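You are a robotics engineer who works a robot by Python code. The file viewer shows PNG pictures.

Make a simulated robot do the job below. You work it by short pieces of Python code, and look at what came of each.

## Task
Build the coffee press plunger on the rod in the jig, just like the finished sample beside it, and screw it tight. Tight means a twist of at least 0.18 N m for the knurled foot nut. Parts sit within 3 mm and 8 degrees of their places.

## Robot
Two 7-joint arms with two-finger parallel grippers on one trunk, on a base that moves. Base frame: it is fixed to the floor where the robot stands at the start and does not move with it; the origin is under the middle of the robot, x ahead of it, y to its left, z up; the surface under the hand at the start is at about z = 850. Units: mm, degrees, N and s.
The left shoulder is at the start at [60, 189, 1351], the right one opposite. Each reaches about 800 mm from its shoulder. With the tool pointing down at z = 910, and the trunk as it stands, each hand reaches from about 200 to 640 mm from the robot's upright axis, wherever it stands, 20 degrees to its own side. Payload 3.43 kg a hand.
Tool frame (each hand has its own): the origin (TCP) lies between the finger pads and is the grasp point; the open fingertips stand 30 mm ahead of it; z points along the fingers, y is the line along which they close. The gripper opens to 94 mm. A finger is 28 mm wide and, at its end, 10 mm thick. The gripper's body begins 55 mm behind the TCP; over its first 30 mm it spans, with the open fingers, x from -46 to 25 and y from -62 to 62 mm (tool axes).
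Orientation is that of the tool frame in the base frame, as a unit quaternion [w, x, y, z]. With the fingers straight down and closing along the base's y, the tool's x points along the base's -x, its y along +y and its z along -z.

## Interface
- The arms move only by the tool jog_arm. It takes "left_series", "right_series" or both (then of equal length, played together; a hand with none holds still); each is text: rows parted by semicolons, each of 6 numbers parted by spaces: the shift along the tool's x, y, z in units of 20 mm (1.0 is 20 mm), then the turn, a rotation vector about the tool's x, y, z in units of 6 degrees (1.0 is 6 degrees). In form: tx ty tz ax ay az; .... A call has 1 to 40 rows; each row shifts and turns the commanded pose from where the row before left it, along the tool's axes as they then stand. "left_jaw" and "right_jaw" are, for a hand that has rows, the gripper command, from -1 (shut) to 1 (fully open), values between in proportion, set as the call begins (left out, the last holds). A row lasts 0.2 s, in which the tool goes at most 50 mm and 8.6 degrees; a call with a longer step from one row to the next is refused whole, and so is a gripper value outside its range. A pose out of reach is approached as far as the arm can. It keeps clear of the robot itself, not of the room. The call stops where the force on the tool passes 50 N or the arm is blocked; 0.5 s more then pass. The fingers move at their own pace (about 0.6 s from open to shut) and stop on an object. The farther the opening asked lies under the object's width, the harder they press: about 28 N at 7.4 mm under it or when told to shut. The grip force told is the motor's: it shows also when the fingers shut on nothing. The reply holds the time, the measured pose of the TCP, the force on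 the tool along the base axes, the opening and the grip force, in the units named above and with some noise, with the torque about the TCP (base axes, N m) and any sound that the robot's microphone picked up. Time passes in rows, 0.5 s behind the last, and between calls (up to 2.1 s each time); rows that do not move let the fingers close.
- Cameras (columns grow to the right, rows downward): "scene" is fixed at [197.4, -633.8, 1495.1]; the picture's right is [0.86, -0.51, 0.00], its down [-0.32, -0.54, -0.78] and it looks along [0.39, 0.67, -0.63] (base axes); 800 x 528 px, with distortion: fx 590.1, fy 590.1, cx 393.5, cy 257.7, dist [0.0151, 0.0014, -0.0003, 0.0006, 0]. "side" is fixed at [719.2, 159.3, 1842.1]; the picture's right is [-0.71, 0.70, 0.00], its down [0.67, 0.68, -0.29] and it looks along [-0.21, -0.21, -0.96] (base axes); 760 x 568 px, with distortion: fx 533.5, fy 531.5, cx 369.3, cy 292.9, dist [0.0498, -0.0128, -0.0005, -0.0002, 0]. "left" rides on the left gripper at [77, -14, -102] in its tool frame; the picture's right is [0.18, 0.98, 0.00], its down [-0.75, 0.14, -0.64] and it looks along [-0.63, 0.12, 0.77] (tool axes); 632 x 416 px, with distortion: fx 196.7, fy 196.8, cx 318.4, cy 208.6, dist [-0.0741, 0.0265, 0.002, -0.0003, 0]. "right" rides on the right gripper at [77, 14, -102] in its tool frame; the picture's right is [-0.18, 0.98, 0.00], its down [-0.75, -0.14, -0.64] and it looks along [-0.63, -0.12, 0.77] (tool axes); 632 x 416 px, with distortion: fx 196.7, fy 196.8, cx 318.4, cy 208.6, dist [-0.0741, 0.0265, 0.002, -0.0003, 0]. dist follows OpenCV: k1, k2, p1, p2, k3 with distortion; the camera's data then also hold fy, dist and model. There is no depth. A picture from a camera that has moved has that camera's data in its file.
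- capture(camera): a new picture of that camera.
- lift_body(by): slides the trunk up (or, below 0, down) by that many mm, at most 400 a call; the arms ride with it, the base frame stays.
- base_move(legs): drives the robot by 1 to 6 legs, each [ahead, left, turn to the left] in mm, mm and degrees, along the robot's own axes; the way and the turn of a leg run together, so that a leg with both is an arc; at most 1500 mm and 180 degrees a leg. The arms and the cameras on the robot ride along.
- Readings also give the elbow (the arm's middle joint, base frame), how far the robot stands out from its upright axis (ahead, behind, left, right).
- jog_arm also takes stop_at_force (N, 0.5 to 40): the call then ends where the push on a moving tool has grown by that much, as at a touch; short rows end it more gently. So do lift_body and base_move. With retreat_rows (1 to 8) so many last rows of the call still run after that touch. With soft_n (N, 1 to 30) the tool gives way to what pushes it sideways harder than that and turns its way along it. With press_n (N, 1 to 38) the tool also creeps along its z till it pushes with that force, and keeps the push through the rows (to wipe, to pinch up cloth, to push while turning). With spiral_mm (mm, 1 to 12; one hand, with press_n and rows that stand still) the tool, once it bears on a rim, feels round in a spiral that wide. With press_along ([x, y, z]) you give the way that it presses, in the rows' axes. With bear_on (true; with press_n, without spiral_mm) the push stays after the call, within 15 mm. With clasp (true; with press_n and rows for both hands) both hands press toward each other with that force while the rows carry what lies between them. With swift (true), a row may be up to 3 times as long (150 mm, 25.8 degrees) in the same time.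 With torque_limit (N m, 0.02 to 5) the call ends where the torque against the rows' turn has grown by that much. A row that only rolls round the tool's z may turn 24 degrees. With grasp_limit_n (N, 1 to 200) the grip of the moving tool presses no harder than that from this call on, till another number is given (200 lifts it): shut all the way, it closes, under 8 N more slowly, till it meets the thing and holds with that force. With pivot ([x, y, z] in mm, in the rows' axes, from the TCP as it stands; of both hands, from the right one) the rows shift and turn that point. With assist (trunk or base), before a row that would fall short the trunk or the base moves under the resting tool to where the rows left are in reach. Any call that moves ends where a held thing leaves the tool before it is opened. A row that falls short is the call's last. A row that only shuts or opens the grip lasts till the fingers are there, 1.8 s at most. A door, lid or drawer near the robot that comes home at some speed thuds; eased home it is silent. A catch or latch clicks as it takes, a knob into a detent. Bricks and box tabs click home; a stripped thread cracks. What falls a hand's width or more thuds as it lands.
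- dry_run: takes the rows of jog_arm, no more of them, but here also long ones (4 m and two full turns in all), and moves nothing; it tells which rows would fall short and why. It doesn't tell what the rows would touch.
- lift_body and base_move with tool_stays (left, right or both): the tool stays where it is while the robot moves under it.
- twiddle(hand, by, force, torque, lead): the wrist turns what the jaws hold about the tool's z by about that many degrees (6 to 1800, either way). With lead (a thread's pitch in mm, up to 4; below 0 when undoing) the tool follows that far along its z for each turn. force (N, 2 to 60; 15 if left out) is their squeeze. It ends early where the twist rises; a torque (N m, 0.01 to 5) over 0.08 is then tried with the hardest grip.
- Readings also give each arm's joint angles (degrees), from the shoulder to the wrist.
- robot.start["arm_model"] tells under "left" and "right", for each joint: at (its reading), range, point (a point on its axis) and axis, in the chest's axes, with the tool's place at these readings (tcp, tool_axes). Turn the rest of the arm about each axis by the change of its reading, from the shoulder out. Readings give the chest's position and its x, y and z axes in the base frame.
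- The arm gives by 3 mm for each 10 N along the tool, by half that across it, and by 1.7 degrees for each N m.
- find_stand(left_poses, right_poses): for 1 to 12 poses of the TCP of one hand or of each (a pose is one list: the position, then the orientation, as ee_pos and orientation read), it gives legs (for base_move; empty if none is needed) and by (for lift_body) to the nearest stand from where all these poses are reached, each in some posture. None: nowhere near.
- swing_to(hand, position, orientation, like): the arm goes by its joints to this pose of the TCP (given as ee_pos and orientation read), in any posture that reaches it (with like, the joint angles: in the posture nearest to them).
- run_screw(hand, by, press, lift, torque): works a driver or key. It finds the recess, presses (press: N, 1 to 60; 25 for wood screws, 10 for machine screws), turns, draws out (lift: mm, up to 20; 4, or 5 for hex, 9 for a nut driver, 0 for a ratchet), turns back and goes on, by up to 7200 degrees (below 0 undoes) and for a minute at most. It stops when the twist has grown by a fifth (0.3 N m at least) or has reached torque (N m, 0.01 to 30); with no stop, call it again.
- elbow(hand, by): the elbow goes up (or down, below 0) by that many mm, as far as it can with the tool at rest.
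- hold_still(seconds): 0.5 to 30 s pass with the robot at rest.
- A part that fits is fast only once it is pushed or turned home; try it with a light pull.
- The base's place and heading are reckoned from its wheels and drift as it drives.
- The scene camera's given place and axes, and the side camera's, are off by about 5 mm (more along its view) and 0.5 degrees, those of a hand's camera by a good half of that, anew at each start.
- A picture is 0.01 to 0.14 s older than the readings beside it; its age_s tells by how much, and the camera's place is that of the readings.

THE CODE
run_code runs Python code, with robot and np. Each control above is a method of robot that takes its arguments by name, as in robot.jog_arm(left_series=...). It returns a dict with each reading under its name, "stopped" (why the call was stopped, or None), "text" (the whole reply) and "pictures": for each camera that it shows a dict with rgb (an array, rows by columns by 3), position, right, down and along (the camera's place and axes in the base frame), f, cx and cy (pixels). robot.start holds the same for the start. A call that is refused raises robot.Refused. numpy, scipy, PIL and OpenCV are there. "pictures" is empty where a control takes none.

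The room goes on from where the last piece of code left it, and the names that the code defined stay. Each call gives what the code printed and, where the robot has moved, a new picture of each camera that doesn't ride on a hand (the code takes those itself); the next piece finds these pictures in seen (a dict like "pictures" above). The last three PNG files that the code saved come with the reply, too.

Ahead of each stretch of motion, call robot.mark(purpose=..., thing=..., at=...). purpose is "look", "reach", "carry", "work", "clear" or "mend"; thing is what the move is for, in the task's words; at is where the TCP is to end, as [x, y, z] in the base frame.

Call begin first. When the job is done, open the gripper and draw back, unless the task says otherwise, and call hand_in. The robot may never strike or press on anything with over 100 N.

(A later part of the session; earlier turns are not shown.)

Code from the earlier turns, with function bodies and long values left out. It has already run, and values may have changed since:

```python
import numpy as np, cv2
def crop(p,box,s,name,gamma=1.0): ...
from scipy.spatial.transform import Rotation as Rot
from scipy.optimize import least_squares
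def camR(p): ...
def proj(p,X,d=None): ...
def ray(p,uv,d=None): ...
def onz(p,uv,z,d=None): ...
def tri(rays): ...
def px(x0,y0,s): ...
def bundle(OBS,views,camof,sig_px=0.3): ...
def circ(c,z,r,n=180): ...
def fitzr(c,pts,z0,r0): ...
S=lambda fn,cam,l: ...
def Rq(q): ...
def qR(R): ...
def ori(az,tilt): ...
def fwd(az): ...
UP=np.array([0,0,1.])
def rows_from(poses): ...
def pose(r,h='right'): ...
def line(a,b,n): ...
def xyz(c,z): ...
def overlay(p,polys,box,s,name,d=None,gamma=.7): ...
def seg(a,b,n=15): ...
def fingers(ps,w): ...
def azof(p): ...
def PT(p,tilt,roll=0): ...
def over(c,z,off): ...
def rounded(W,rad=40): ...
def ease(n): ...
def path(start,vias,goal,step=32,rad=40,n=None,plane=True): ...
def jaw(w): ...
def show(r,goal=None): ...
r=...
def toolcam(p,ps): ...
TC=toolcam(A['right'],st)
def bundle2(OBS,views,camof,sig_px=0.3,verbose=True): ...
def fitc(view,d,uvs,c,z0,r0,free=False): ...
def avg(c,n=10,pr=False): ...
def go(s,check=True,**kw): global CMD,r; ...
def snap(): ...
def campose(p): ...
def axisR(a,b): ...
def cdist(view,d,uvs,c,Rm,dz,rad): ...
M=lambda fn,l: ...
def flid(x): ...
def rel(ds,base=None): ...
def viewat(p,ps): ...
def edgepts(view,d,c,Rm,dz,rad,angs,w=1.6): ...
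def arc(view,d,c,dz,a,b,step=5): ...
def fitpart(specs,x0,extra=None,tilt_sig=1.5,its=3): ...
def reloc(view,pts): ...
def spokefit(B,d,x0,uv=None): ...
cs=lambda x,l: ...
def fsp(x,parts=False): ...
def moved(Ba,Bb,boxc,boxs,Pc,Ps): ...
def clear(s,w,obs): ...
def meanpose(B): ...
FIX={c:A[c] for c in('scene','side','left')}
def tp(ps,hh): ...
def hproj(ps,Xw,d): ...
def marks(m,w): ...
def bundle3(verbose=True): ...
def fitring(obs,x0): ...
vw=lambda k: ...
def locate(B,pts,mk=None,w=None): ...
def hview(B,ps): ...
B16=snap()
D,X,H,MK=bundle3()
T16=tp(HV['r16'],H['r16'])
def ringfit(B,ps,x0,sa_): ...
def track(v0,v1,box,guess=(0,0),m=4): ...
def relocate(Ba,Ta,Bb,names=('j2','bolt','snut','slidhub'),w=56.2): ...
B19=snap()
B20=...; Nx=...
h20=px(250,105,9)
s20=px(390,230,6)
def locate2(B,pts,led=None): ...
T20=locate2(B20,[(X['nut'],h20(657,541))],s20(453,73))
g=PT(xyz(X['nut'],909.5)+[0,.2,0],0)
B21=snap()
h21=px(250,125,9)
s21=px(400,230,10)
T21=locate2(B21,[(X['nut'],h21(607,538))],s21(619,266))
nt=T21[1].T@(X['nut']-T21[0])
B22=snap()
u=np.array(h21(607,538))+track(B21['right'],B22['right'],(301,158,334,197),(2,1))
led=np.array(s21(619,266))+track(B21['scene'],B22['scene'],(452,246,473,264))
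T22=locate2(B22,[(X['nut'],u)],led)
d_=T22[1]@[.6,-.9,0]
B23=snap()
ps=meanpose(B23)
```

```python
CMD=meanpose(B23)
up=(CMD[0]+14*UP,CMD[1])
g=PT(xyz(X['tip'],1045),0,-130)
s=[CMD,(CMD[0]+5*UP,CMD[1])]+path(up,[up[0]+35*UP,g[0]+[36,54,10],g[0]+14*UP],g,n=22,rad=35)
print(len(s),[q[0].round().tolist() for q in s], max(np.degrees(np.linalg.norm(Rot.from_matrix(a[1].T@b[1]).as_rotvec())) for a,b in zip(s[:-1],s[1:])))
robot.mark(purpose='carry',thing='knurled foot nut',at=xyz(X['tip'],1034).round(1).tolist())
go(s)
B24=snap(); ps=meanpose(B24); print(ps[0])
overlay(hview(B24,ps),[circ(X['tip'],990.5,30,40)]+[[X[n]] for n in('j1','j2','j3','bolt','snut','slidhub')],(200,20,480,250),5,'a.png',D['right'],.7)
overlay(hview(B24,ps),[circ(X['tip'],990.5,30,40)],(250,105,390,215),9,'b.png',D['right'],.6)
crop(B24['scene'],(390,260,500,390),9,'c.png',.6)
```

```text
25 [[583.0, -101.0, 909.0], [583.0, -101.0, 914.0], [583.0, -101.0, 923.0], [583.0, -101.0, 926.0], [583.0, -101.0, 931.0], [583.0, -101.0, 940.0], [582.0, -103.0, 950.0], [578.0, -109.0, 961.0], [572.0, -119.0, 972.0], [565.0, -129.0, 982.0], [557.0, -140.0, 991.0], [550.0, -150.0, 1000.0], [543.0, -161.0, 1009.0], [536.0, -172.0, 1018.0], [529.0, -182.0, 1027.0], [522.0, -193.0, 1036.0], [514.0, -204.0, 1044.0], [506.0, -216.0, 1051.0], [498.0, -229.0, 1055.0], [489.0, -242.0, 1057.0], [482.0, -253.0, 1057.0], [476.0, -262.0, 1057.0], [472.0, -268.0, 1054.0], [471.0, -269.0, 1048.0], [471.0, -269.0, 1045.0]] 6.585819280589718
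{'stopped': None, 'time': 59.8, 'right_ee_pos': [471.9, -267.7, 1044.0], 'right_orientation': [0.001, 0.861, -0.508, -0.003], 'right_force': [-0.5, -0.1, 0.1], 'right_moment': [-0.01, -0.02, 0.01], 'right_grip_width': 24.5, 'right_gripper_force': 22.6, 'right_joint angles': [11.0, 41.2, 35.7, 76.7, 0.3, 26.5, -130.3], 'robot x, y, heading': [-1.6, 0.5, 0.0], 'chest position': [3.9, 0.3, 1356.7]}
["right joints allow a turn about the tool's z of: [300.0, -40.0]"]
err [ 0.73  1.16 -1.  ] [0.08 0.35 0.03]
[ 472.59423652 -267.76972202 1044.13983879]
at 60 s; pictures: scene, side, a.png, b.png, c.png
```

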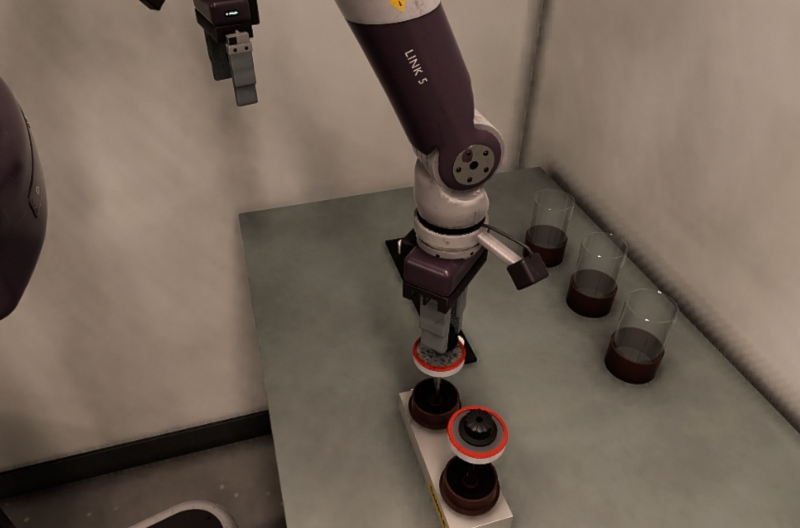

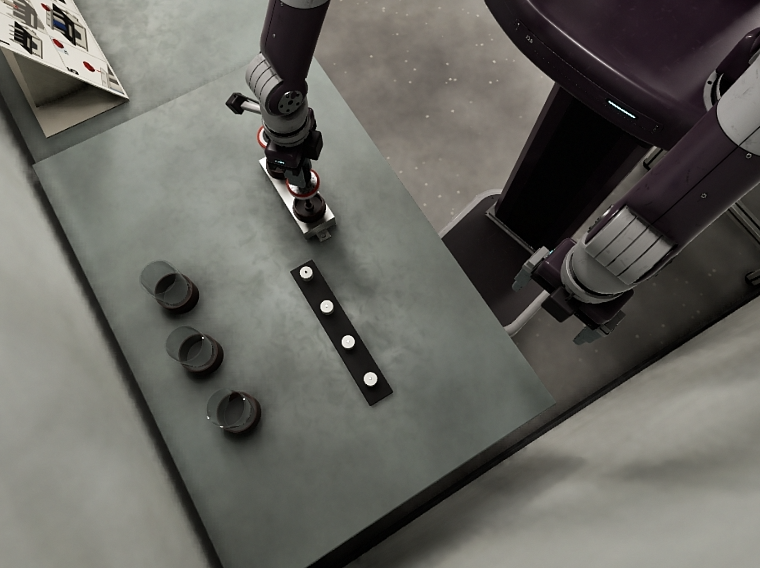

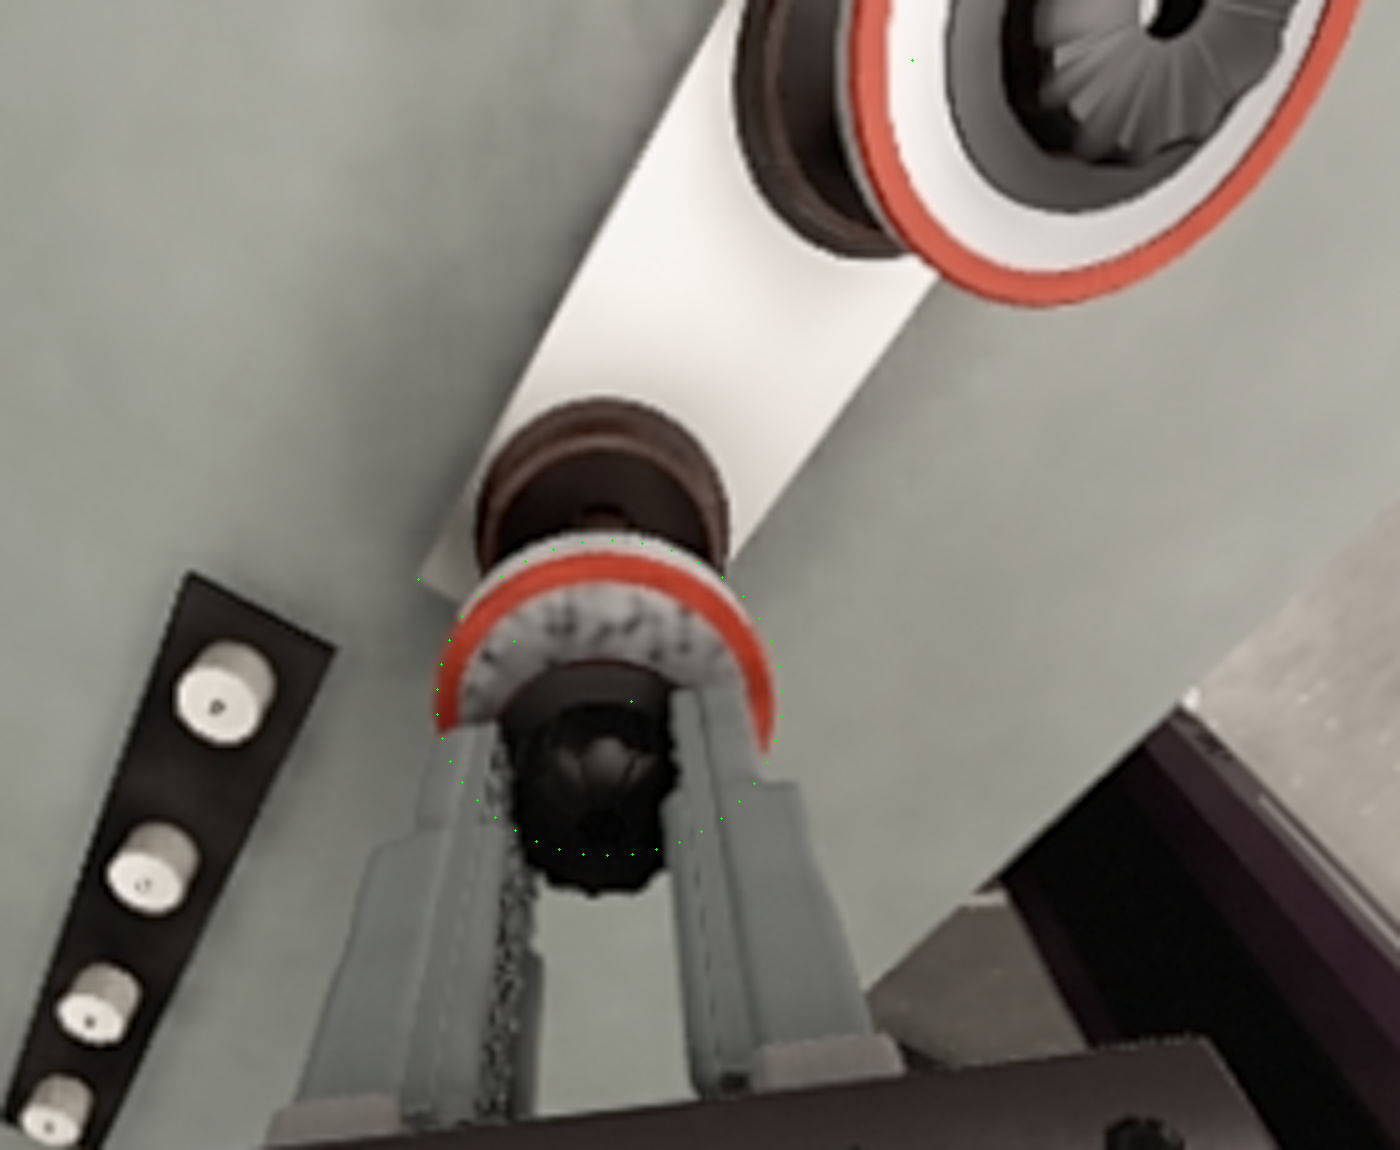

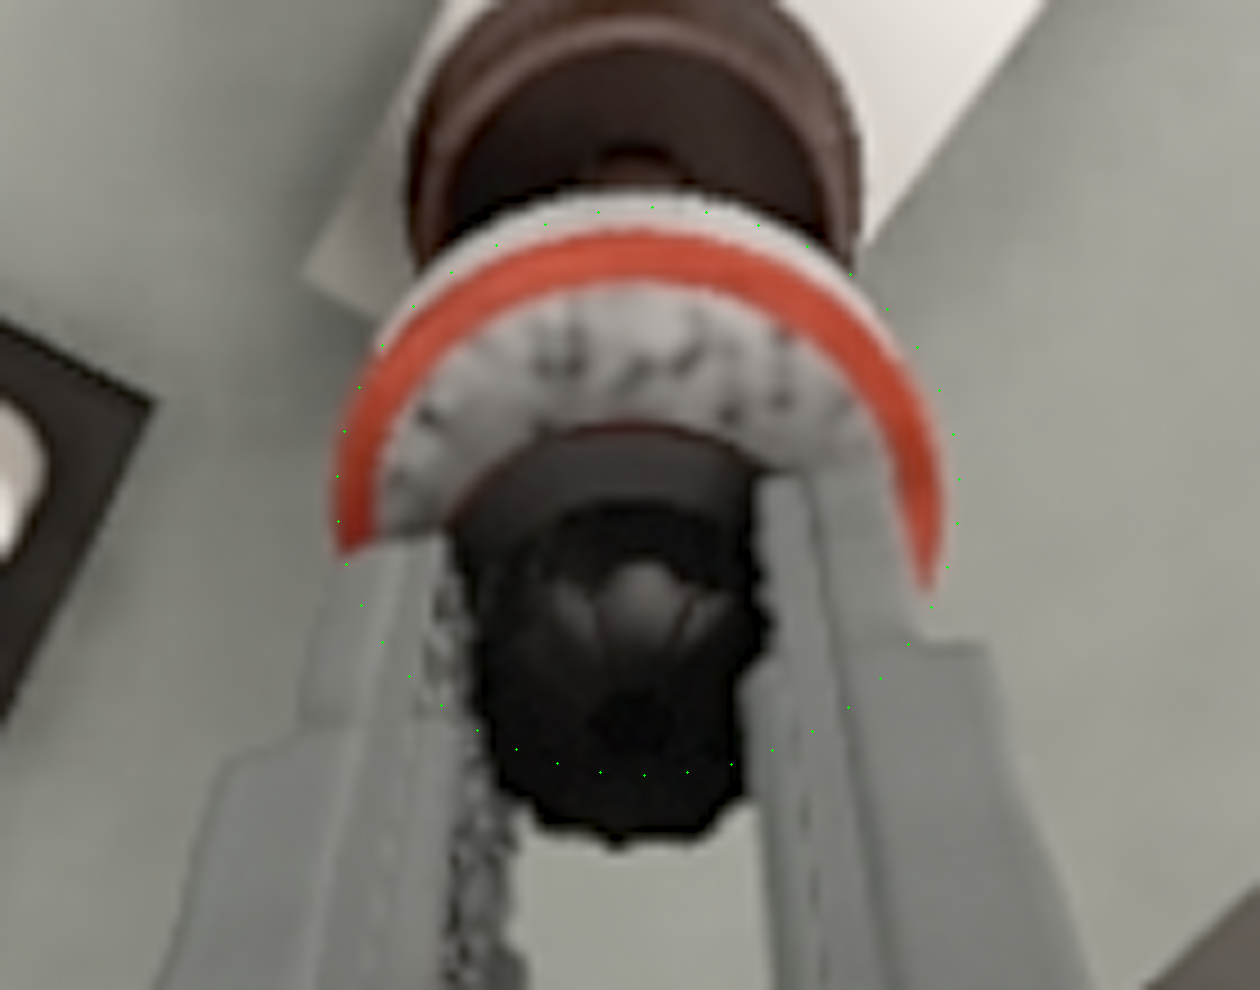

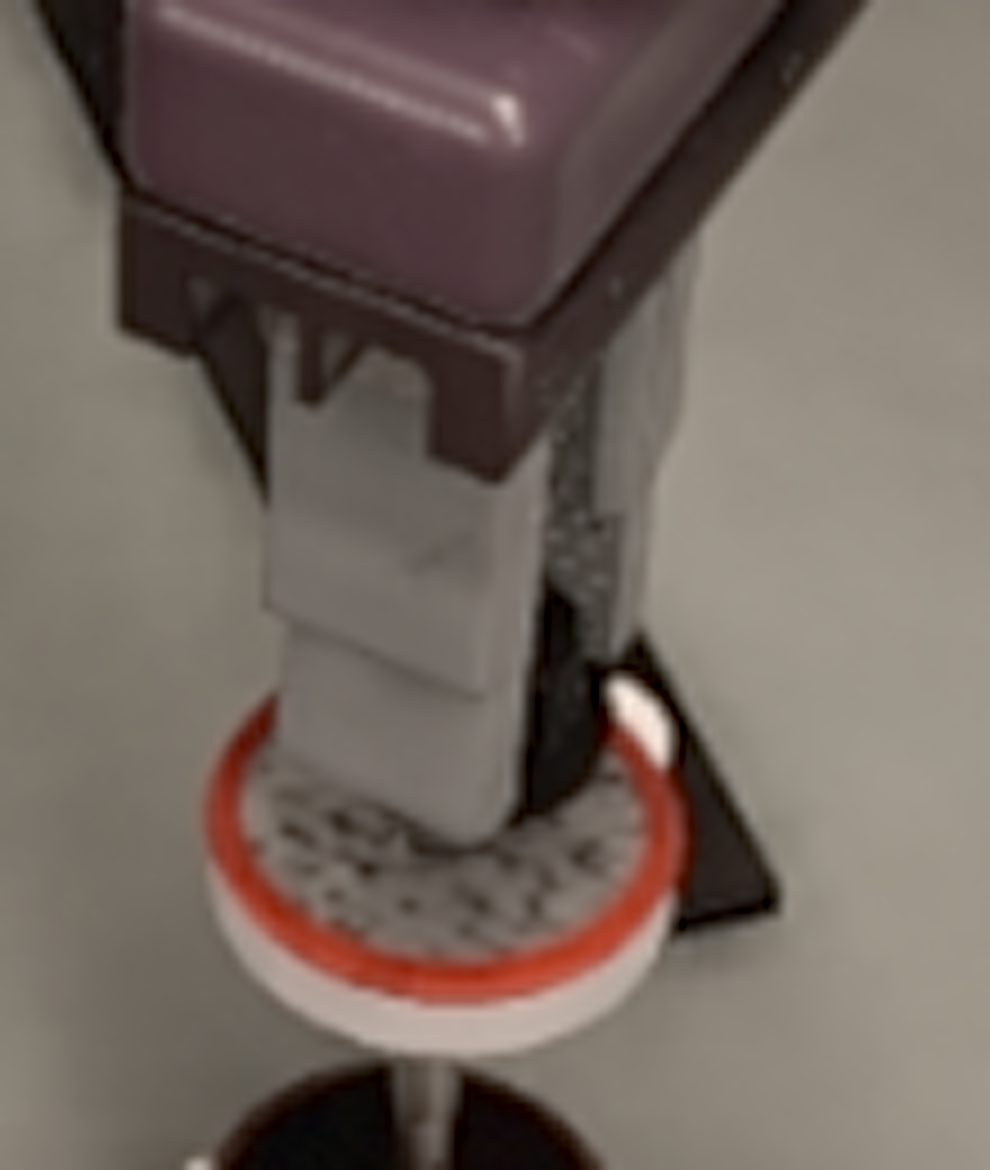

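```python
ps=meanpose(B24)
pins={n:xyz(X[n],X['mesh'][2]) for n in('mesh','nut','lidhub','spoke')}
overlay(hview(B24,ps),[[X['snut']],circ(X['snut'],990.3,30,60)],(350,0,490,100),9,'a.png',D['right'],.7)
overlay(hview(B24,ps),[[p] for p in pins.values()]+[[X['j1']]],(190,120,300,260),9,'b.png',D['right'],.8)
overlay(B24['side'],[marks(MK,24.5)[:1]@ps[1].T+ps[0],circ(X['tip'],990.5,30,40)],(260,135,335,210),14,'c.png',D['side'],.7)
```

```text
at 60 s; pictures: a.png, b.png, c.png
```

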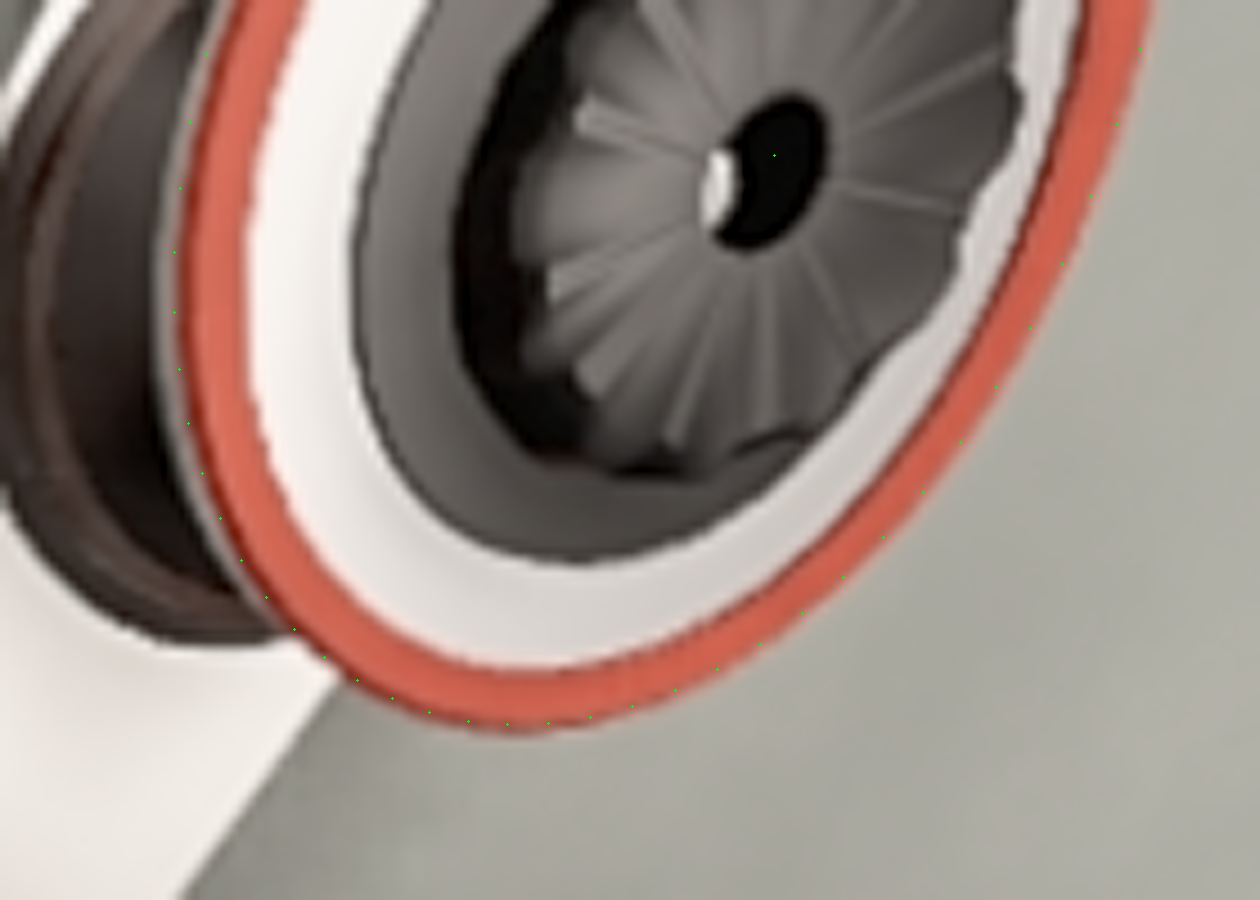

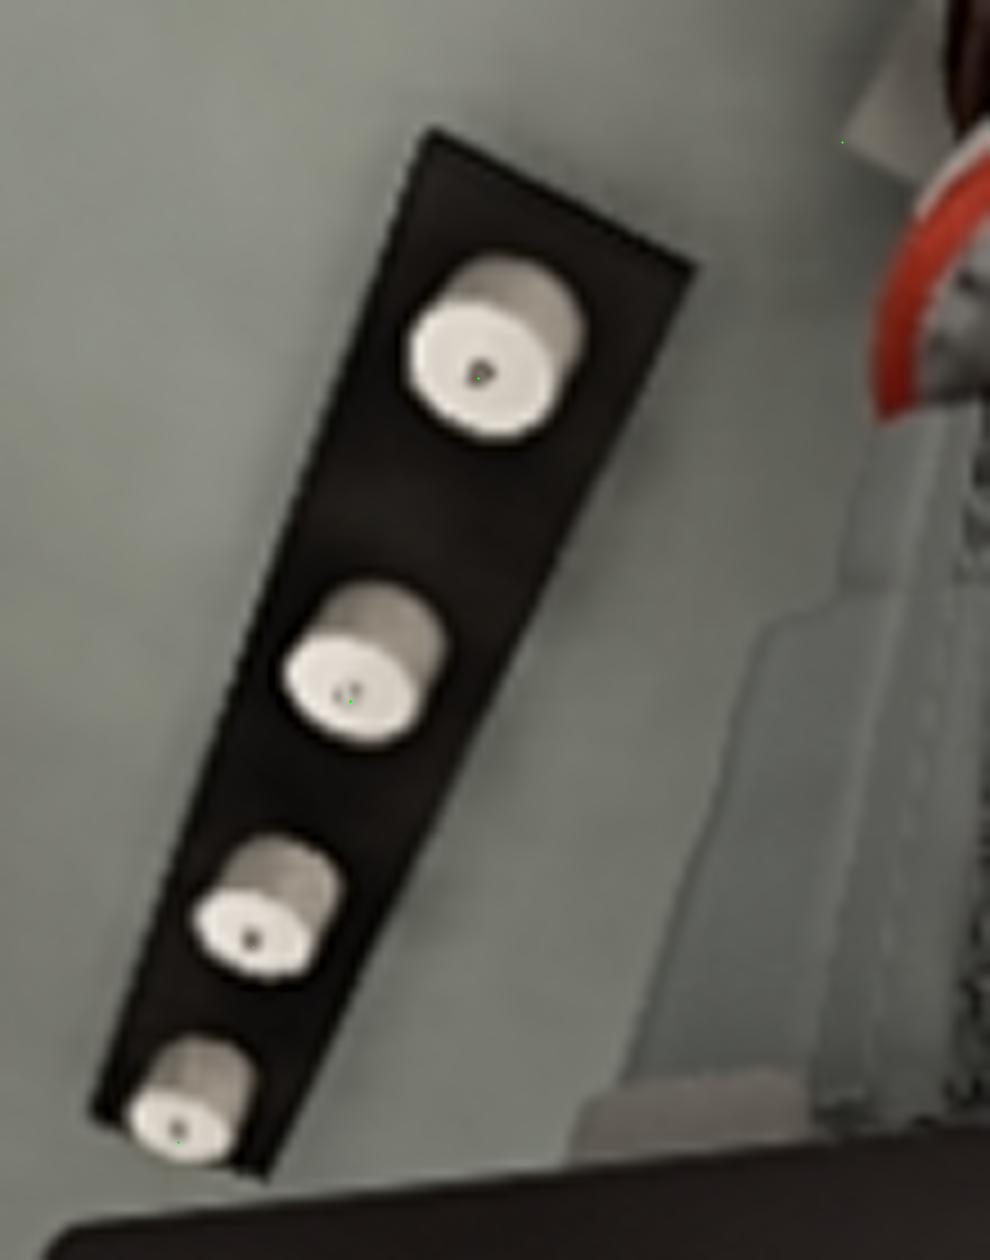

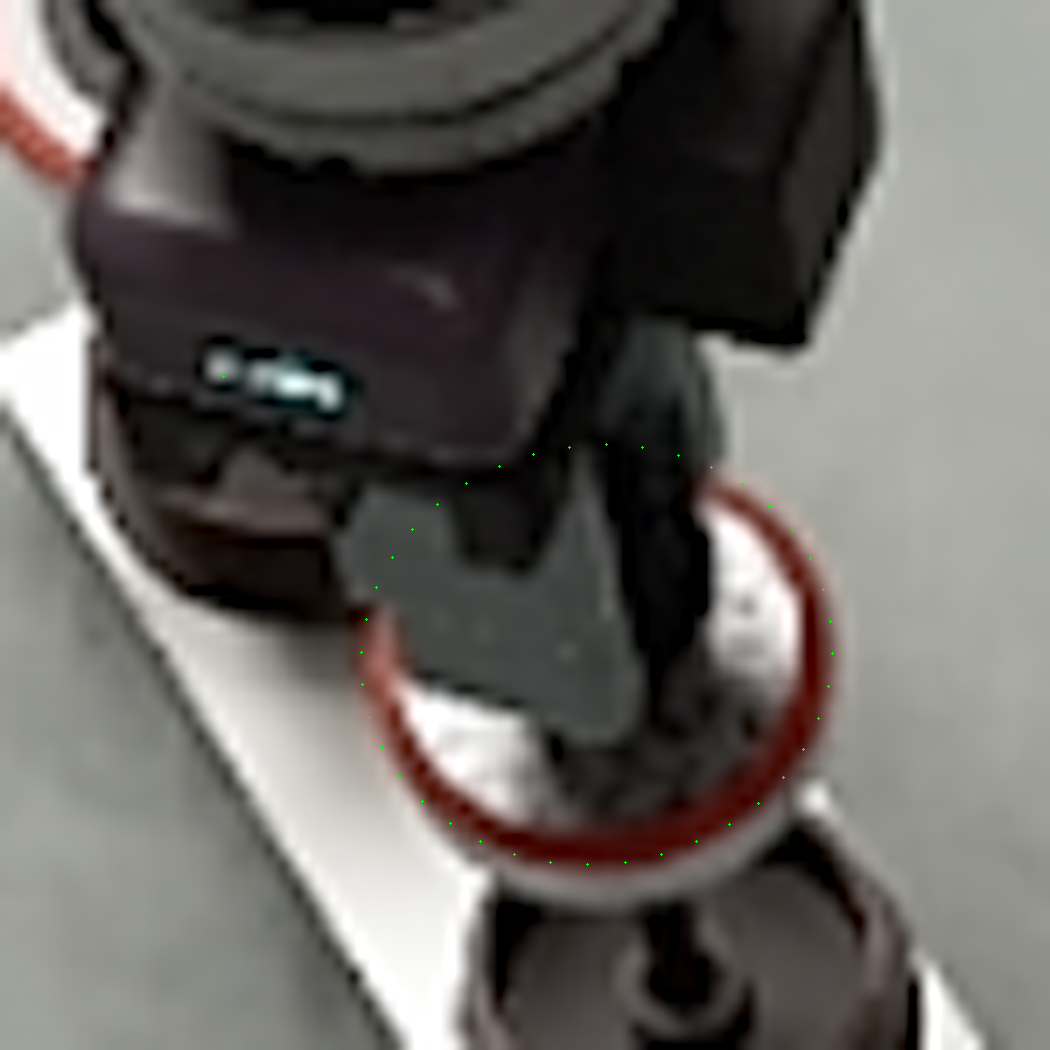

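```python
T19=locate2(B19,[(X['bolt'],h20(931,98)),(X['tip']+2*UP,h20(579,612))]+[(X['snut'],hproj(T16,X['snut'],D['right'])[0]+track(B16['right'],B19['right'],(180,191,195,206),hproj(meanpose(B19),X['snut'],D['right'])[0]-hproj(T16,X['snut'],D['right'])[0]))])
def redness(v): 
    v=dict(v); v['ch']=v['rgbf'][...,1]; return v
def ringres(v,d,e,x): return np.array(cdist(v,d,e,x[:3],axisR(*x[3:5]),0,28))-2*v['f']/np.linalg.norm(x[:3]-v['position'])
e19=M(h20,[(590,249),(400,292),(271,520),(370,733),(585,810),(800,727),(891,520),(790,315),(310,385)])
eS=M(s20,[(290,605),(138,720),(300,850),(456,735),(185,637),(190,815),(415,812)])
s24=px(260,135,14); eD=M(s24,[(364,660),(430,805),(595,873),(770,795),(833,650),(770,507)])
e24=M(h20,[(640,227),(480,272),(375,368),(332,500),(800,275),(900,368),(945,510),(937,585)])
ps0=meanpose(B24)
def f24(x,pr=False):
    ps=tp(ps0,x[:6]); rg=x[6:]
    res=[x[:6]/[1,1,1,.2,.2,.2],(hproj(ps,X['snut'],D['right'])[0]-px(350,0,9)(766,171))/.8,(hproj(ps,X['j1'],D['right'])[0]-px(190,120,9)(841,139))/.4,(hproj(ps,X['mesh'],D['right'])[0]-px(190,120,9)(478,378))/.4,
      (proj(FIX['side'],ps[1]@MK[:3]+ps[0],D['side'])[0]-s24(222,369))/.35,
      ringres(viewat(TC,T19),D['right'],e19,rg)/.4,ringres(FIX['scene'],D['scene'],eS,rg)/.4,ringres(FIX['side'],D['side'],eD,rg)/.4,ringres(viewat(TC,ps),D['right'],e24,rg)/.4,rg[3:5]/1.]
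    if pr:
        for e in res: print(np.round(e,1))
    return np.concatenate(res)
s_=least_squares(f24,np.r_[np.zeros(6),X['tip'][:2],990.5,0,0]); f24(s_.x,True)
T24=tp(ps0,s_.x[:6]); RG=s_.x[6:]; print('ring',RG.round(2),'tip',X['tip'].round(2)); print('tool',T24[0].round(2),T24[1][:,2].round(4))
nb=np.array([.4,-.4,35.5]); print('needed',(X['tip']+2*UP-T24[0]-T24[1]@nb).round(2))
```

```text
tool [ 471.74 -263.48 1040.36] [ 0.09 -0.54 -0.38  0.08 -0.11  0.34] [ 0.3  0.1 -0.4 -0.4  0.2  0.4] z axis [ 0.004  -0.0017 -1.    ]
[-0.5 -1.  -0.3  0.9 -0.3  0.4]
[-0.5  0.5]
[-0.5  1.5]
[-0.6  0.3]
[-0.4 -0.7]
[-0.9  1.5 -0.3 -0.4 -0.7 -2.4 -2.4  0.2  0.5]
[ 2.1 -1.3 -0.5  1.3  0.1 -0.6 -0.8]
[ 0.3 -0.3  0.7 -0.5 -0.6 -0.6]
[ 0.7 -0.8 -0.7 -0.7 -1.  -1.3 -1.2 -0.6]
[-0.3  0.9]
ring [ 4.7107e+02 -2.6808e+02  9.9082e+02 -2.5000e-01  9.3000e-01] tip [ 471.17 -268.86  998.05]
tool [ 472.08 -268.82 1043.88] [-0.0046  0.0044 -1.    ]
needed [-1.29 -0.04 -8.33]
at 60 s; pictures: none, as the robot has not moved
```

```python
CMD=T24
go(rel([(-.6,.1,-3),(-1.0,.1,-6)]))
B25=snap()
def relocate2(Ba,Ta,Bb,pts_w):
    pts=[]; Tb=meanpose(Bb)
    for Xw in pts_w:
        u=hproj(Ta,Xw,D['right'])[0]; i,j=np.round(u).astype(int)
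        try: pts.append((Xw,u+track(Ba['right'],Bb['right'],(i-6,j-6,i+7,j+7),hproj(Tb,Xw,D['right'])[0]-u)))
        except Exception as e: print('skip',u)
    ps0=Tb
    led=proj(FIX['side'],Ta[1]@MK[:3]+Ta[0],D['side'])[0]; i,j=np.round(led).astype(int)
    ledb=led+track(Ba['side'],Bb['side'],(i-6,j-14,i+22,j+6),proj(FIX['side'],Tb[1]@MK[:3]+Tb[0],D['side'])[0]-led)
    cp=np.array([10,46,-72.]); cu=proj(FIX['scene'],Ta[1]@cp+Ta[0],D['scene'])[0]; i,j=np.round(cu).astype(int)
    cub=cu+track(Ba['scene'],Bb['scene'],(i-16,j-12,i+17,j+16),proj(FIX['scene'],Tb[1]@cp+Tb[0],D['scene'])[0]-cu)
    def f(hh):
        ps=tp(ps0,hh); return np.concatenate([hh/[1,1,1,.2,.2,.2]]+[(hproj(ps,Xw,D['right'])[0]-uv)/.2 for Xw,uv in pts]+[(proj(FIX['side'],ps[1]@MK[:3]+ps[0],D['side'])[0]-ledb)/.15,(proj(FIX['scene'],ps[1]@cp+ps[0],D['scene'])[0]-cub)/.15])
    s=least_squares(f,np.zeros(6),loss='soft_l1'); ps=tp(ps0,s.x); print('tool',ps[0].round(2),ps[1][:,2].round(4),s.x.round(2),s.fun[6:].round(1)); return ps
v24=viewat(TC,T24)
PW=[onz(v24,h20(*q),991,D['right']) for q in[(560,345),(680,345),(785,370),(440,405)]]+[xyz(X['mesh'],873),xyz(X['nut'],873),X['j1']]
T25=relocate2(B24,T24,B25,PW); print('needed',(X['tip']+2*UP-T25[0]-T25[1]@nb).round(2))
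```

```text
{'stopped': None, 'time': 60.5, 'right_ee_pos': [469.4, -269.7, 1037.5], 'right_orientation': [0.0, 0.861, -0.508, -0.002], 'right_force': [-0.2, 0.4, -0.2], 'right_moment': [0.04, -0.03, 0.02], 'right_grip_width': 24.5, 'right_gripper_force': 22.4, 'right_joint angles': [11.1, 41.8, 36.1, 76.6, 0.4, 25.5, -130.5], 'robot x, y, heading': [-1.6, 0.5, 0.0], 'chest position': [3.9, 0.3, 1356.7]}
["right joints allow a turn about the tool's z of: [300.0, -40.0]"]
err [-1.68 -0.98 -0.38] [-0.14 -0.07 -0.14]
tool [ 469.9  -268.99 1037.55] [-0.0072  0.0063 -1.    ] [-1.08 -0.26 -0.32  0.21  0.26 -0.05] [-0.7  0.3 -0.5  1.  -0.3  0.   0.2 -0.9  0.4 -0.2  0.2 -0.3  1.2  0.1
  0.8  1.   0.4 -0.3]
needed [ 0.99  0.06 -2.  ]
at 61 s; pictures: scene, side
```

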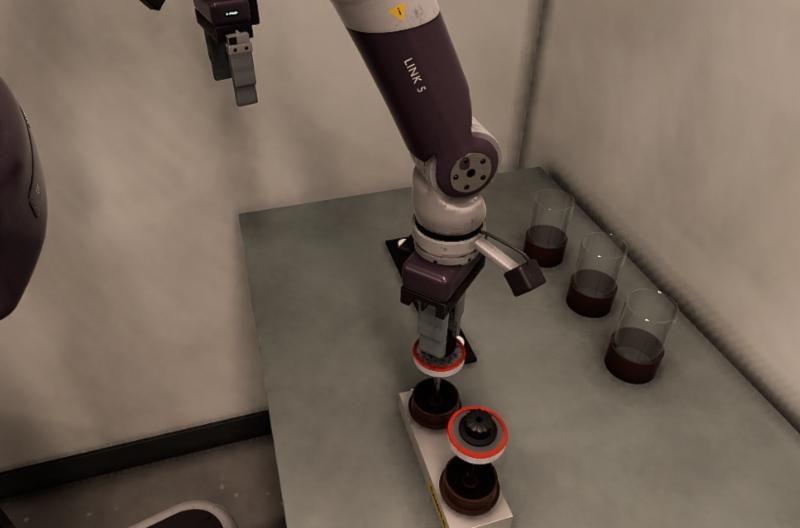

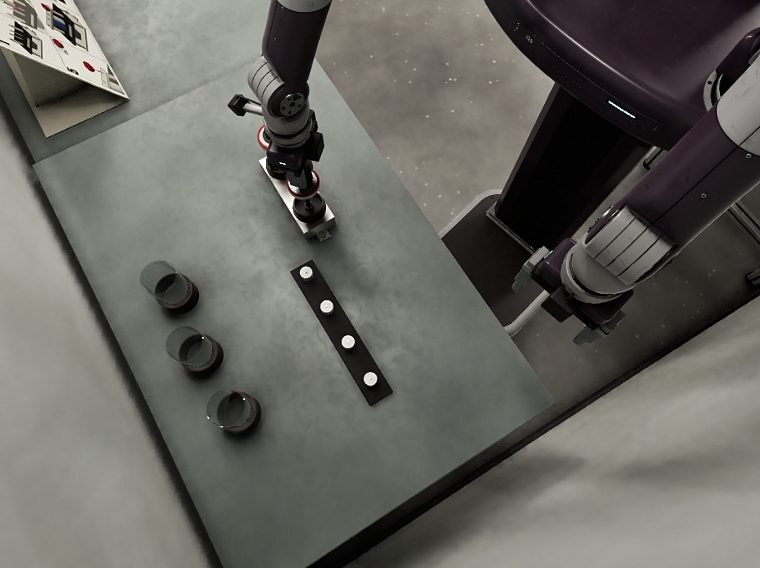

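```python
CMD=T25
zz=T25[1][:,2]; Rv=Rot.from_rotvec(np.cross(zz,[0,0,-1])*.75).as_matrix()@T25[1]
s=[CMD]+[(CMD[0]+[.4,.15,-z],Rv) for z in(.6,1.4,2.2,3,3.8,4.6,5.4,6.2,7,7.8,8.6)]
go(s,stop_at_force=3)
B26=snap()
T26=relocate2(B25,T25,B26,PW); print('needed',(X['tip']+2*UP-T26[0]-T26[1]@nb).round(2))
overlay(hview(B26,T26),[circ(RG,RG[2],30,40)],(250,105,390,215),9,'b.png',D['right'],.6)
```

```text
{'stopped': None, 'time': 63.1, 'right_ee_pos': [470.4, -268.2, 1032.5], 'right_orientation': [0.0, 0.862, -0.507, 0.003], 'right_force': [0.0, -0.2, 1.8], 'right_moment': [-0.06, -0.02, -0.01], 'right_grip_width': 24.5, 'right_gripper_force': 22.9, 'right_joint angles': [10.9, 42.7, 36.5, 76.1, -0.3, 24.3, -129.6], 'robot x, y, heading': [-1.6, 0.5, 0.0], 'chest position': [3.5, 0.5, 1356.7]}
["right joints allow a turn about the tool's z of: [300.0, -40.0]"]
err [0.1  0.64 3.55] [-0.27 -0.4   0.16]
tool [ 470.76 -266.91 1030.41] [-2.0e-04 -3.1e-03 -1.0e+00] [-0.13  0.78 -1.13  0.03  0.36 -0.12] [-0.6  2.1 -1.5  4.  -0.1  4.2 -0.1 -0.7  0.6 -1.1  0.1 -0.3  3.3 -3.4
  0.3  7.6 -0.4 -8.5]
needed [-0.12 -1.68  5.14]
at 63 s; pictures: scene, side, b.png
```

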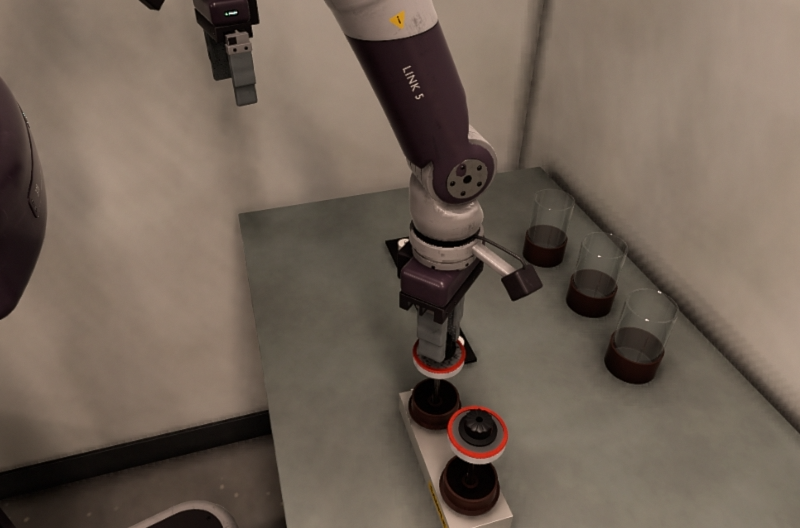

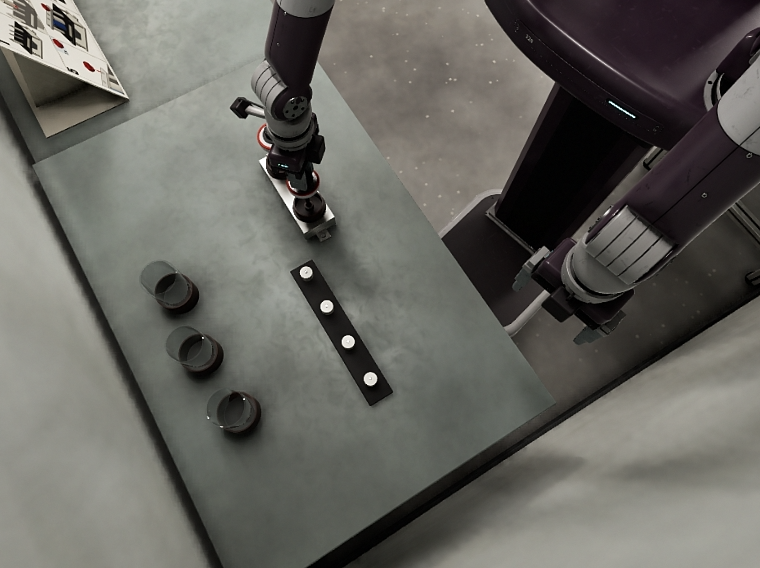

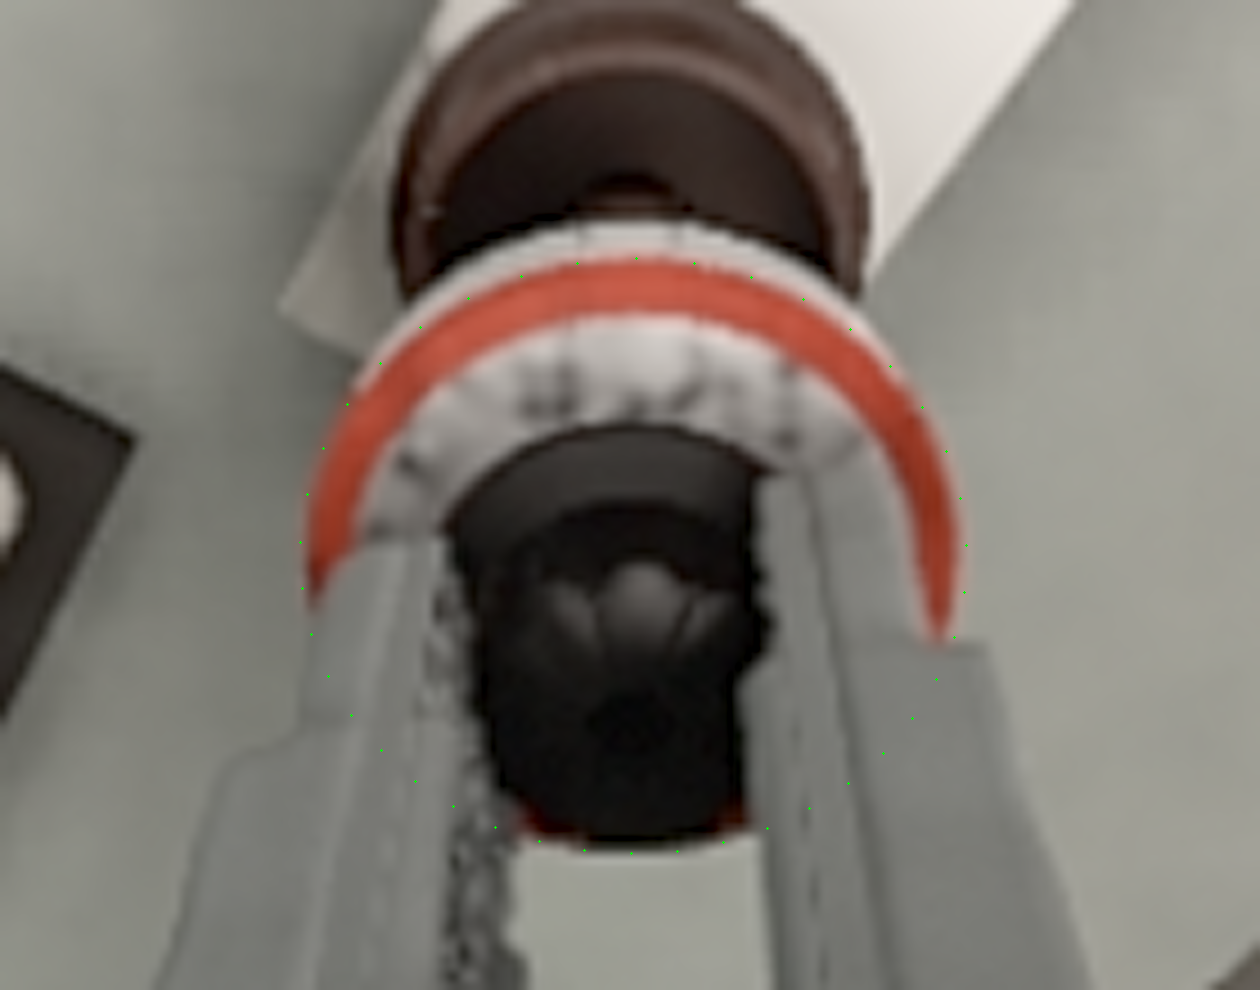

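```python
r=robot.hold_still(seconds=0.5); show(r)
B26=snap(); print(campose(B26['right'])[0])
T26=relocate2(B25,T25,B26,PW); print('needed',(X['tip']+2*UP-T26[0]-T26[1]@nb).round(2))
T26b=relocate2(B25,T25,B26,PW[3:6]); print('needed',(X['tip']+2*UP-T26b[0]-T26b[1]@nb).round(2))
overlay(hview(B26,T26b),[circ(RG,RG[2],30,40)],(250,105,390,215),9,'b.png',D['right'],.6)
crop(B26['scene'],(390,260,500,390),9,'c.png',.6)
```

```text
{'stopped': None, 'time': 63.6, 'right_ee_pos': [470.5, -268.2, 1032.5], 'right_orientation': [0.001, 0.862, -0.507, 0.003], 'right_force': [0.9, -0.9, 2.7], 'right_mean force': [-0.04, 0.09, 2.67], 'right_moment': [-0.04, 0.05, -0.01], 'right_grip_width': 24.5, 'right_gripper_force': 22.2, 'right_joint angles': [10.9, 42.7, 36.4, 76.1, -0.3, 24.4, -129.7], 'robot x, y, heading': [-1.6, 0.5, 0.0], 'chest position': [3.5, 0.5, 1356.7]}
[ 471.50957973 -267.25296244 1030.51182194]
tool [ 470.95 -267.14 1030.91] [-0.0028 -0.0027 -1.    ] [-0.06  0.59 -0.6   0.09  0.46 -0.12] [ -0.4   2.7  -1.4   4.2  -0.4   4.3   0.3  -0.5   0.3  -1.3   0.1  -0.4
   2.6  -3.6   0.2   5.7  -0.9 -10.6]
needed [-0.22 -1.46  4.65]
tool [ 470.59 -268.18 1030.57] [ 0.003  -0.0015 -1.    ] [-0.41 -0.45 -0.94  0.15  0.13  0.11] [-1.8  5.1  1.2 -0.3  0.2 -0.5  0.5  0.6 -0.  -0.8]
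needed [-0.07 -0.47  4.98]
at 64 s; pictures: scene, side, b.png, c.png
```

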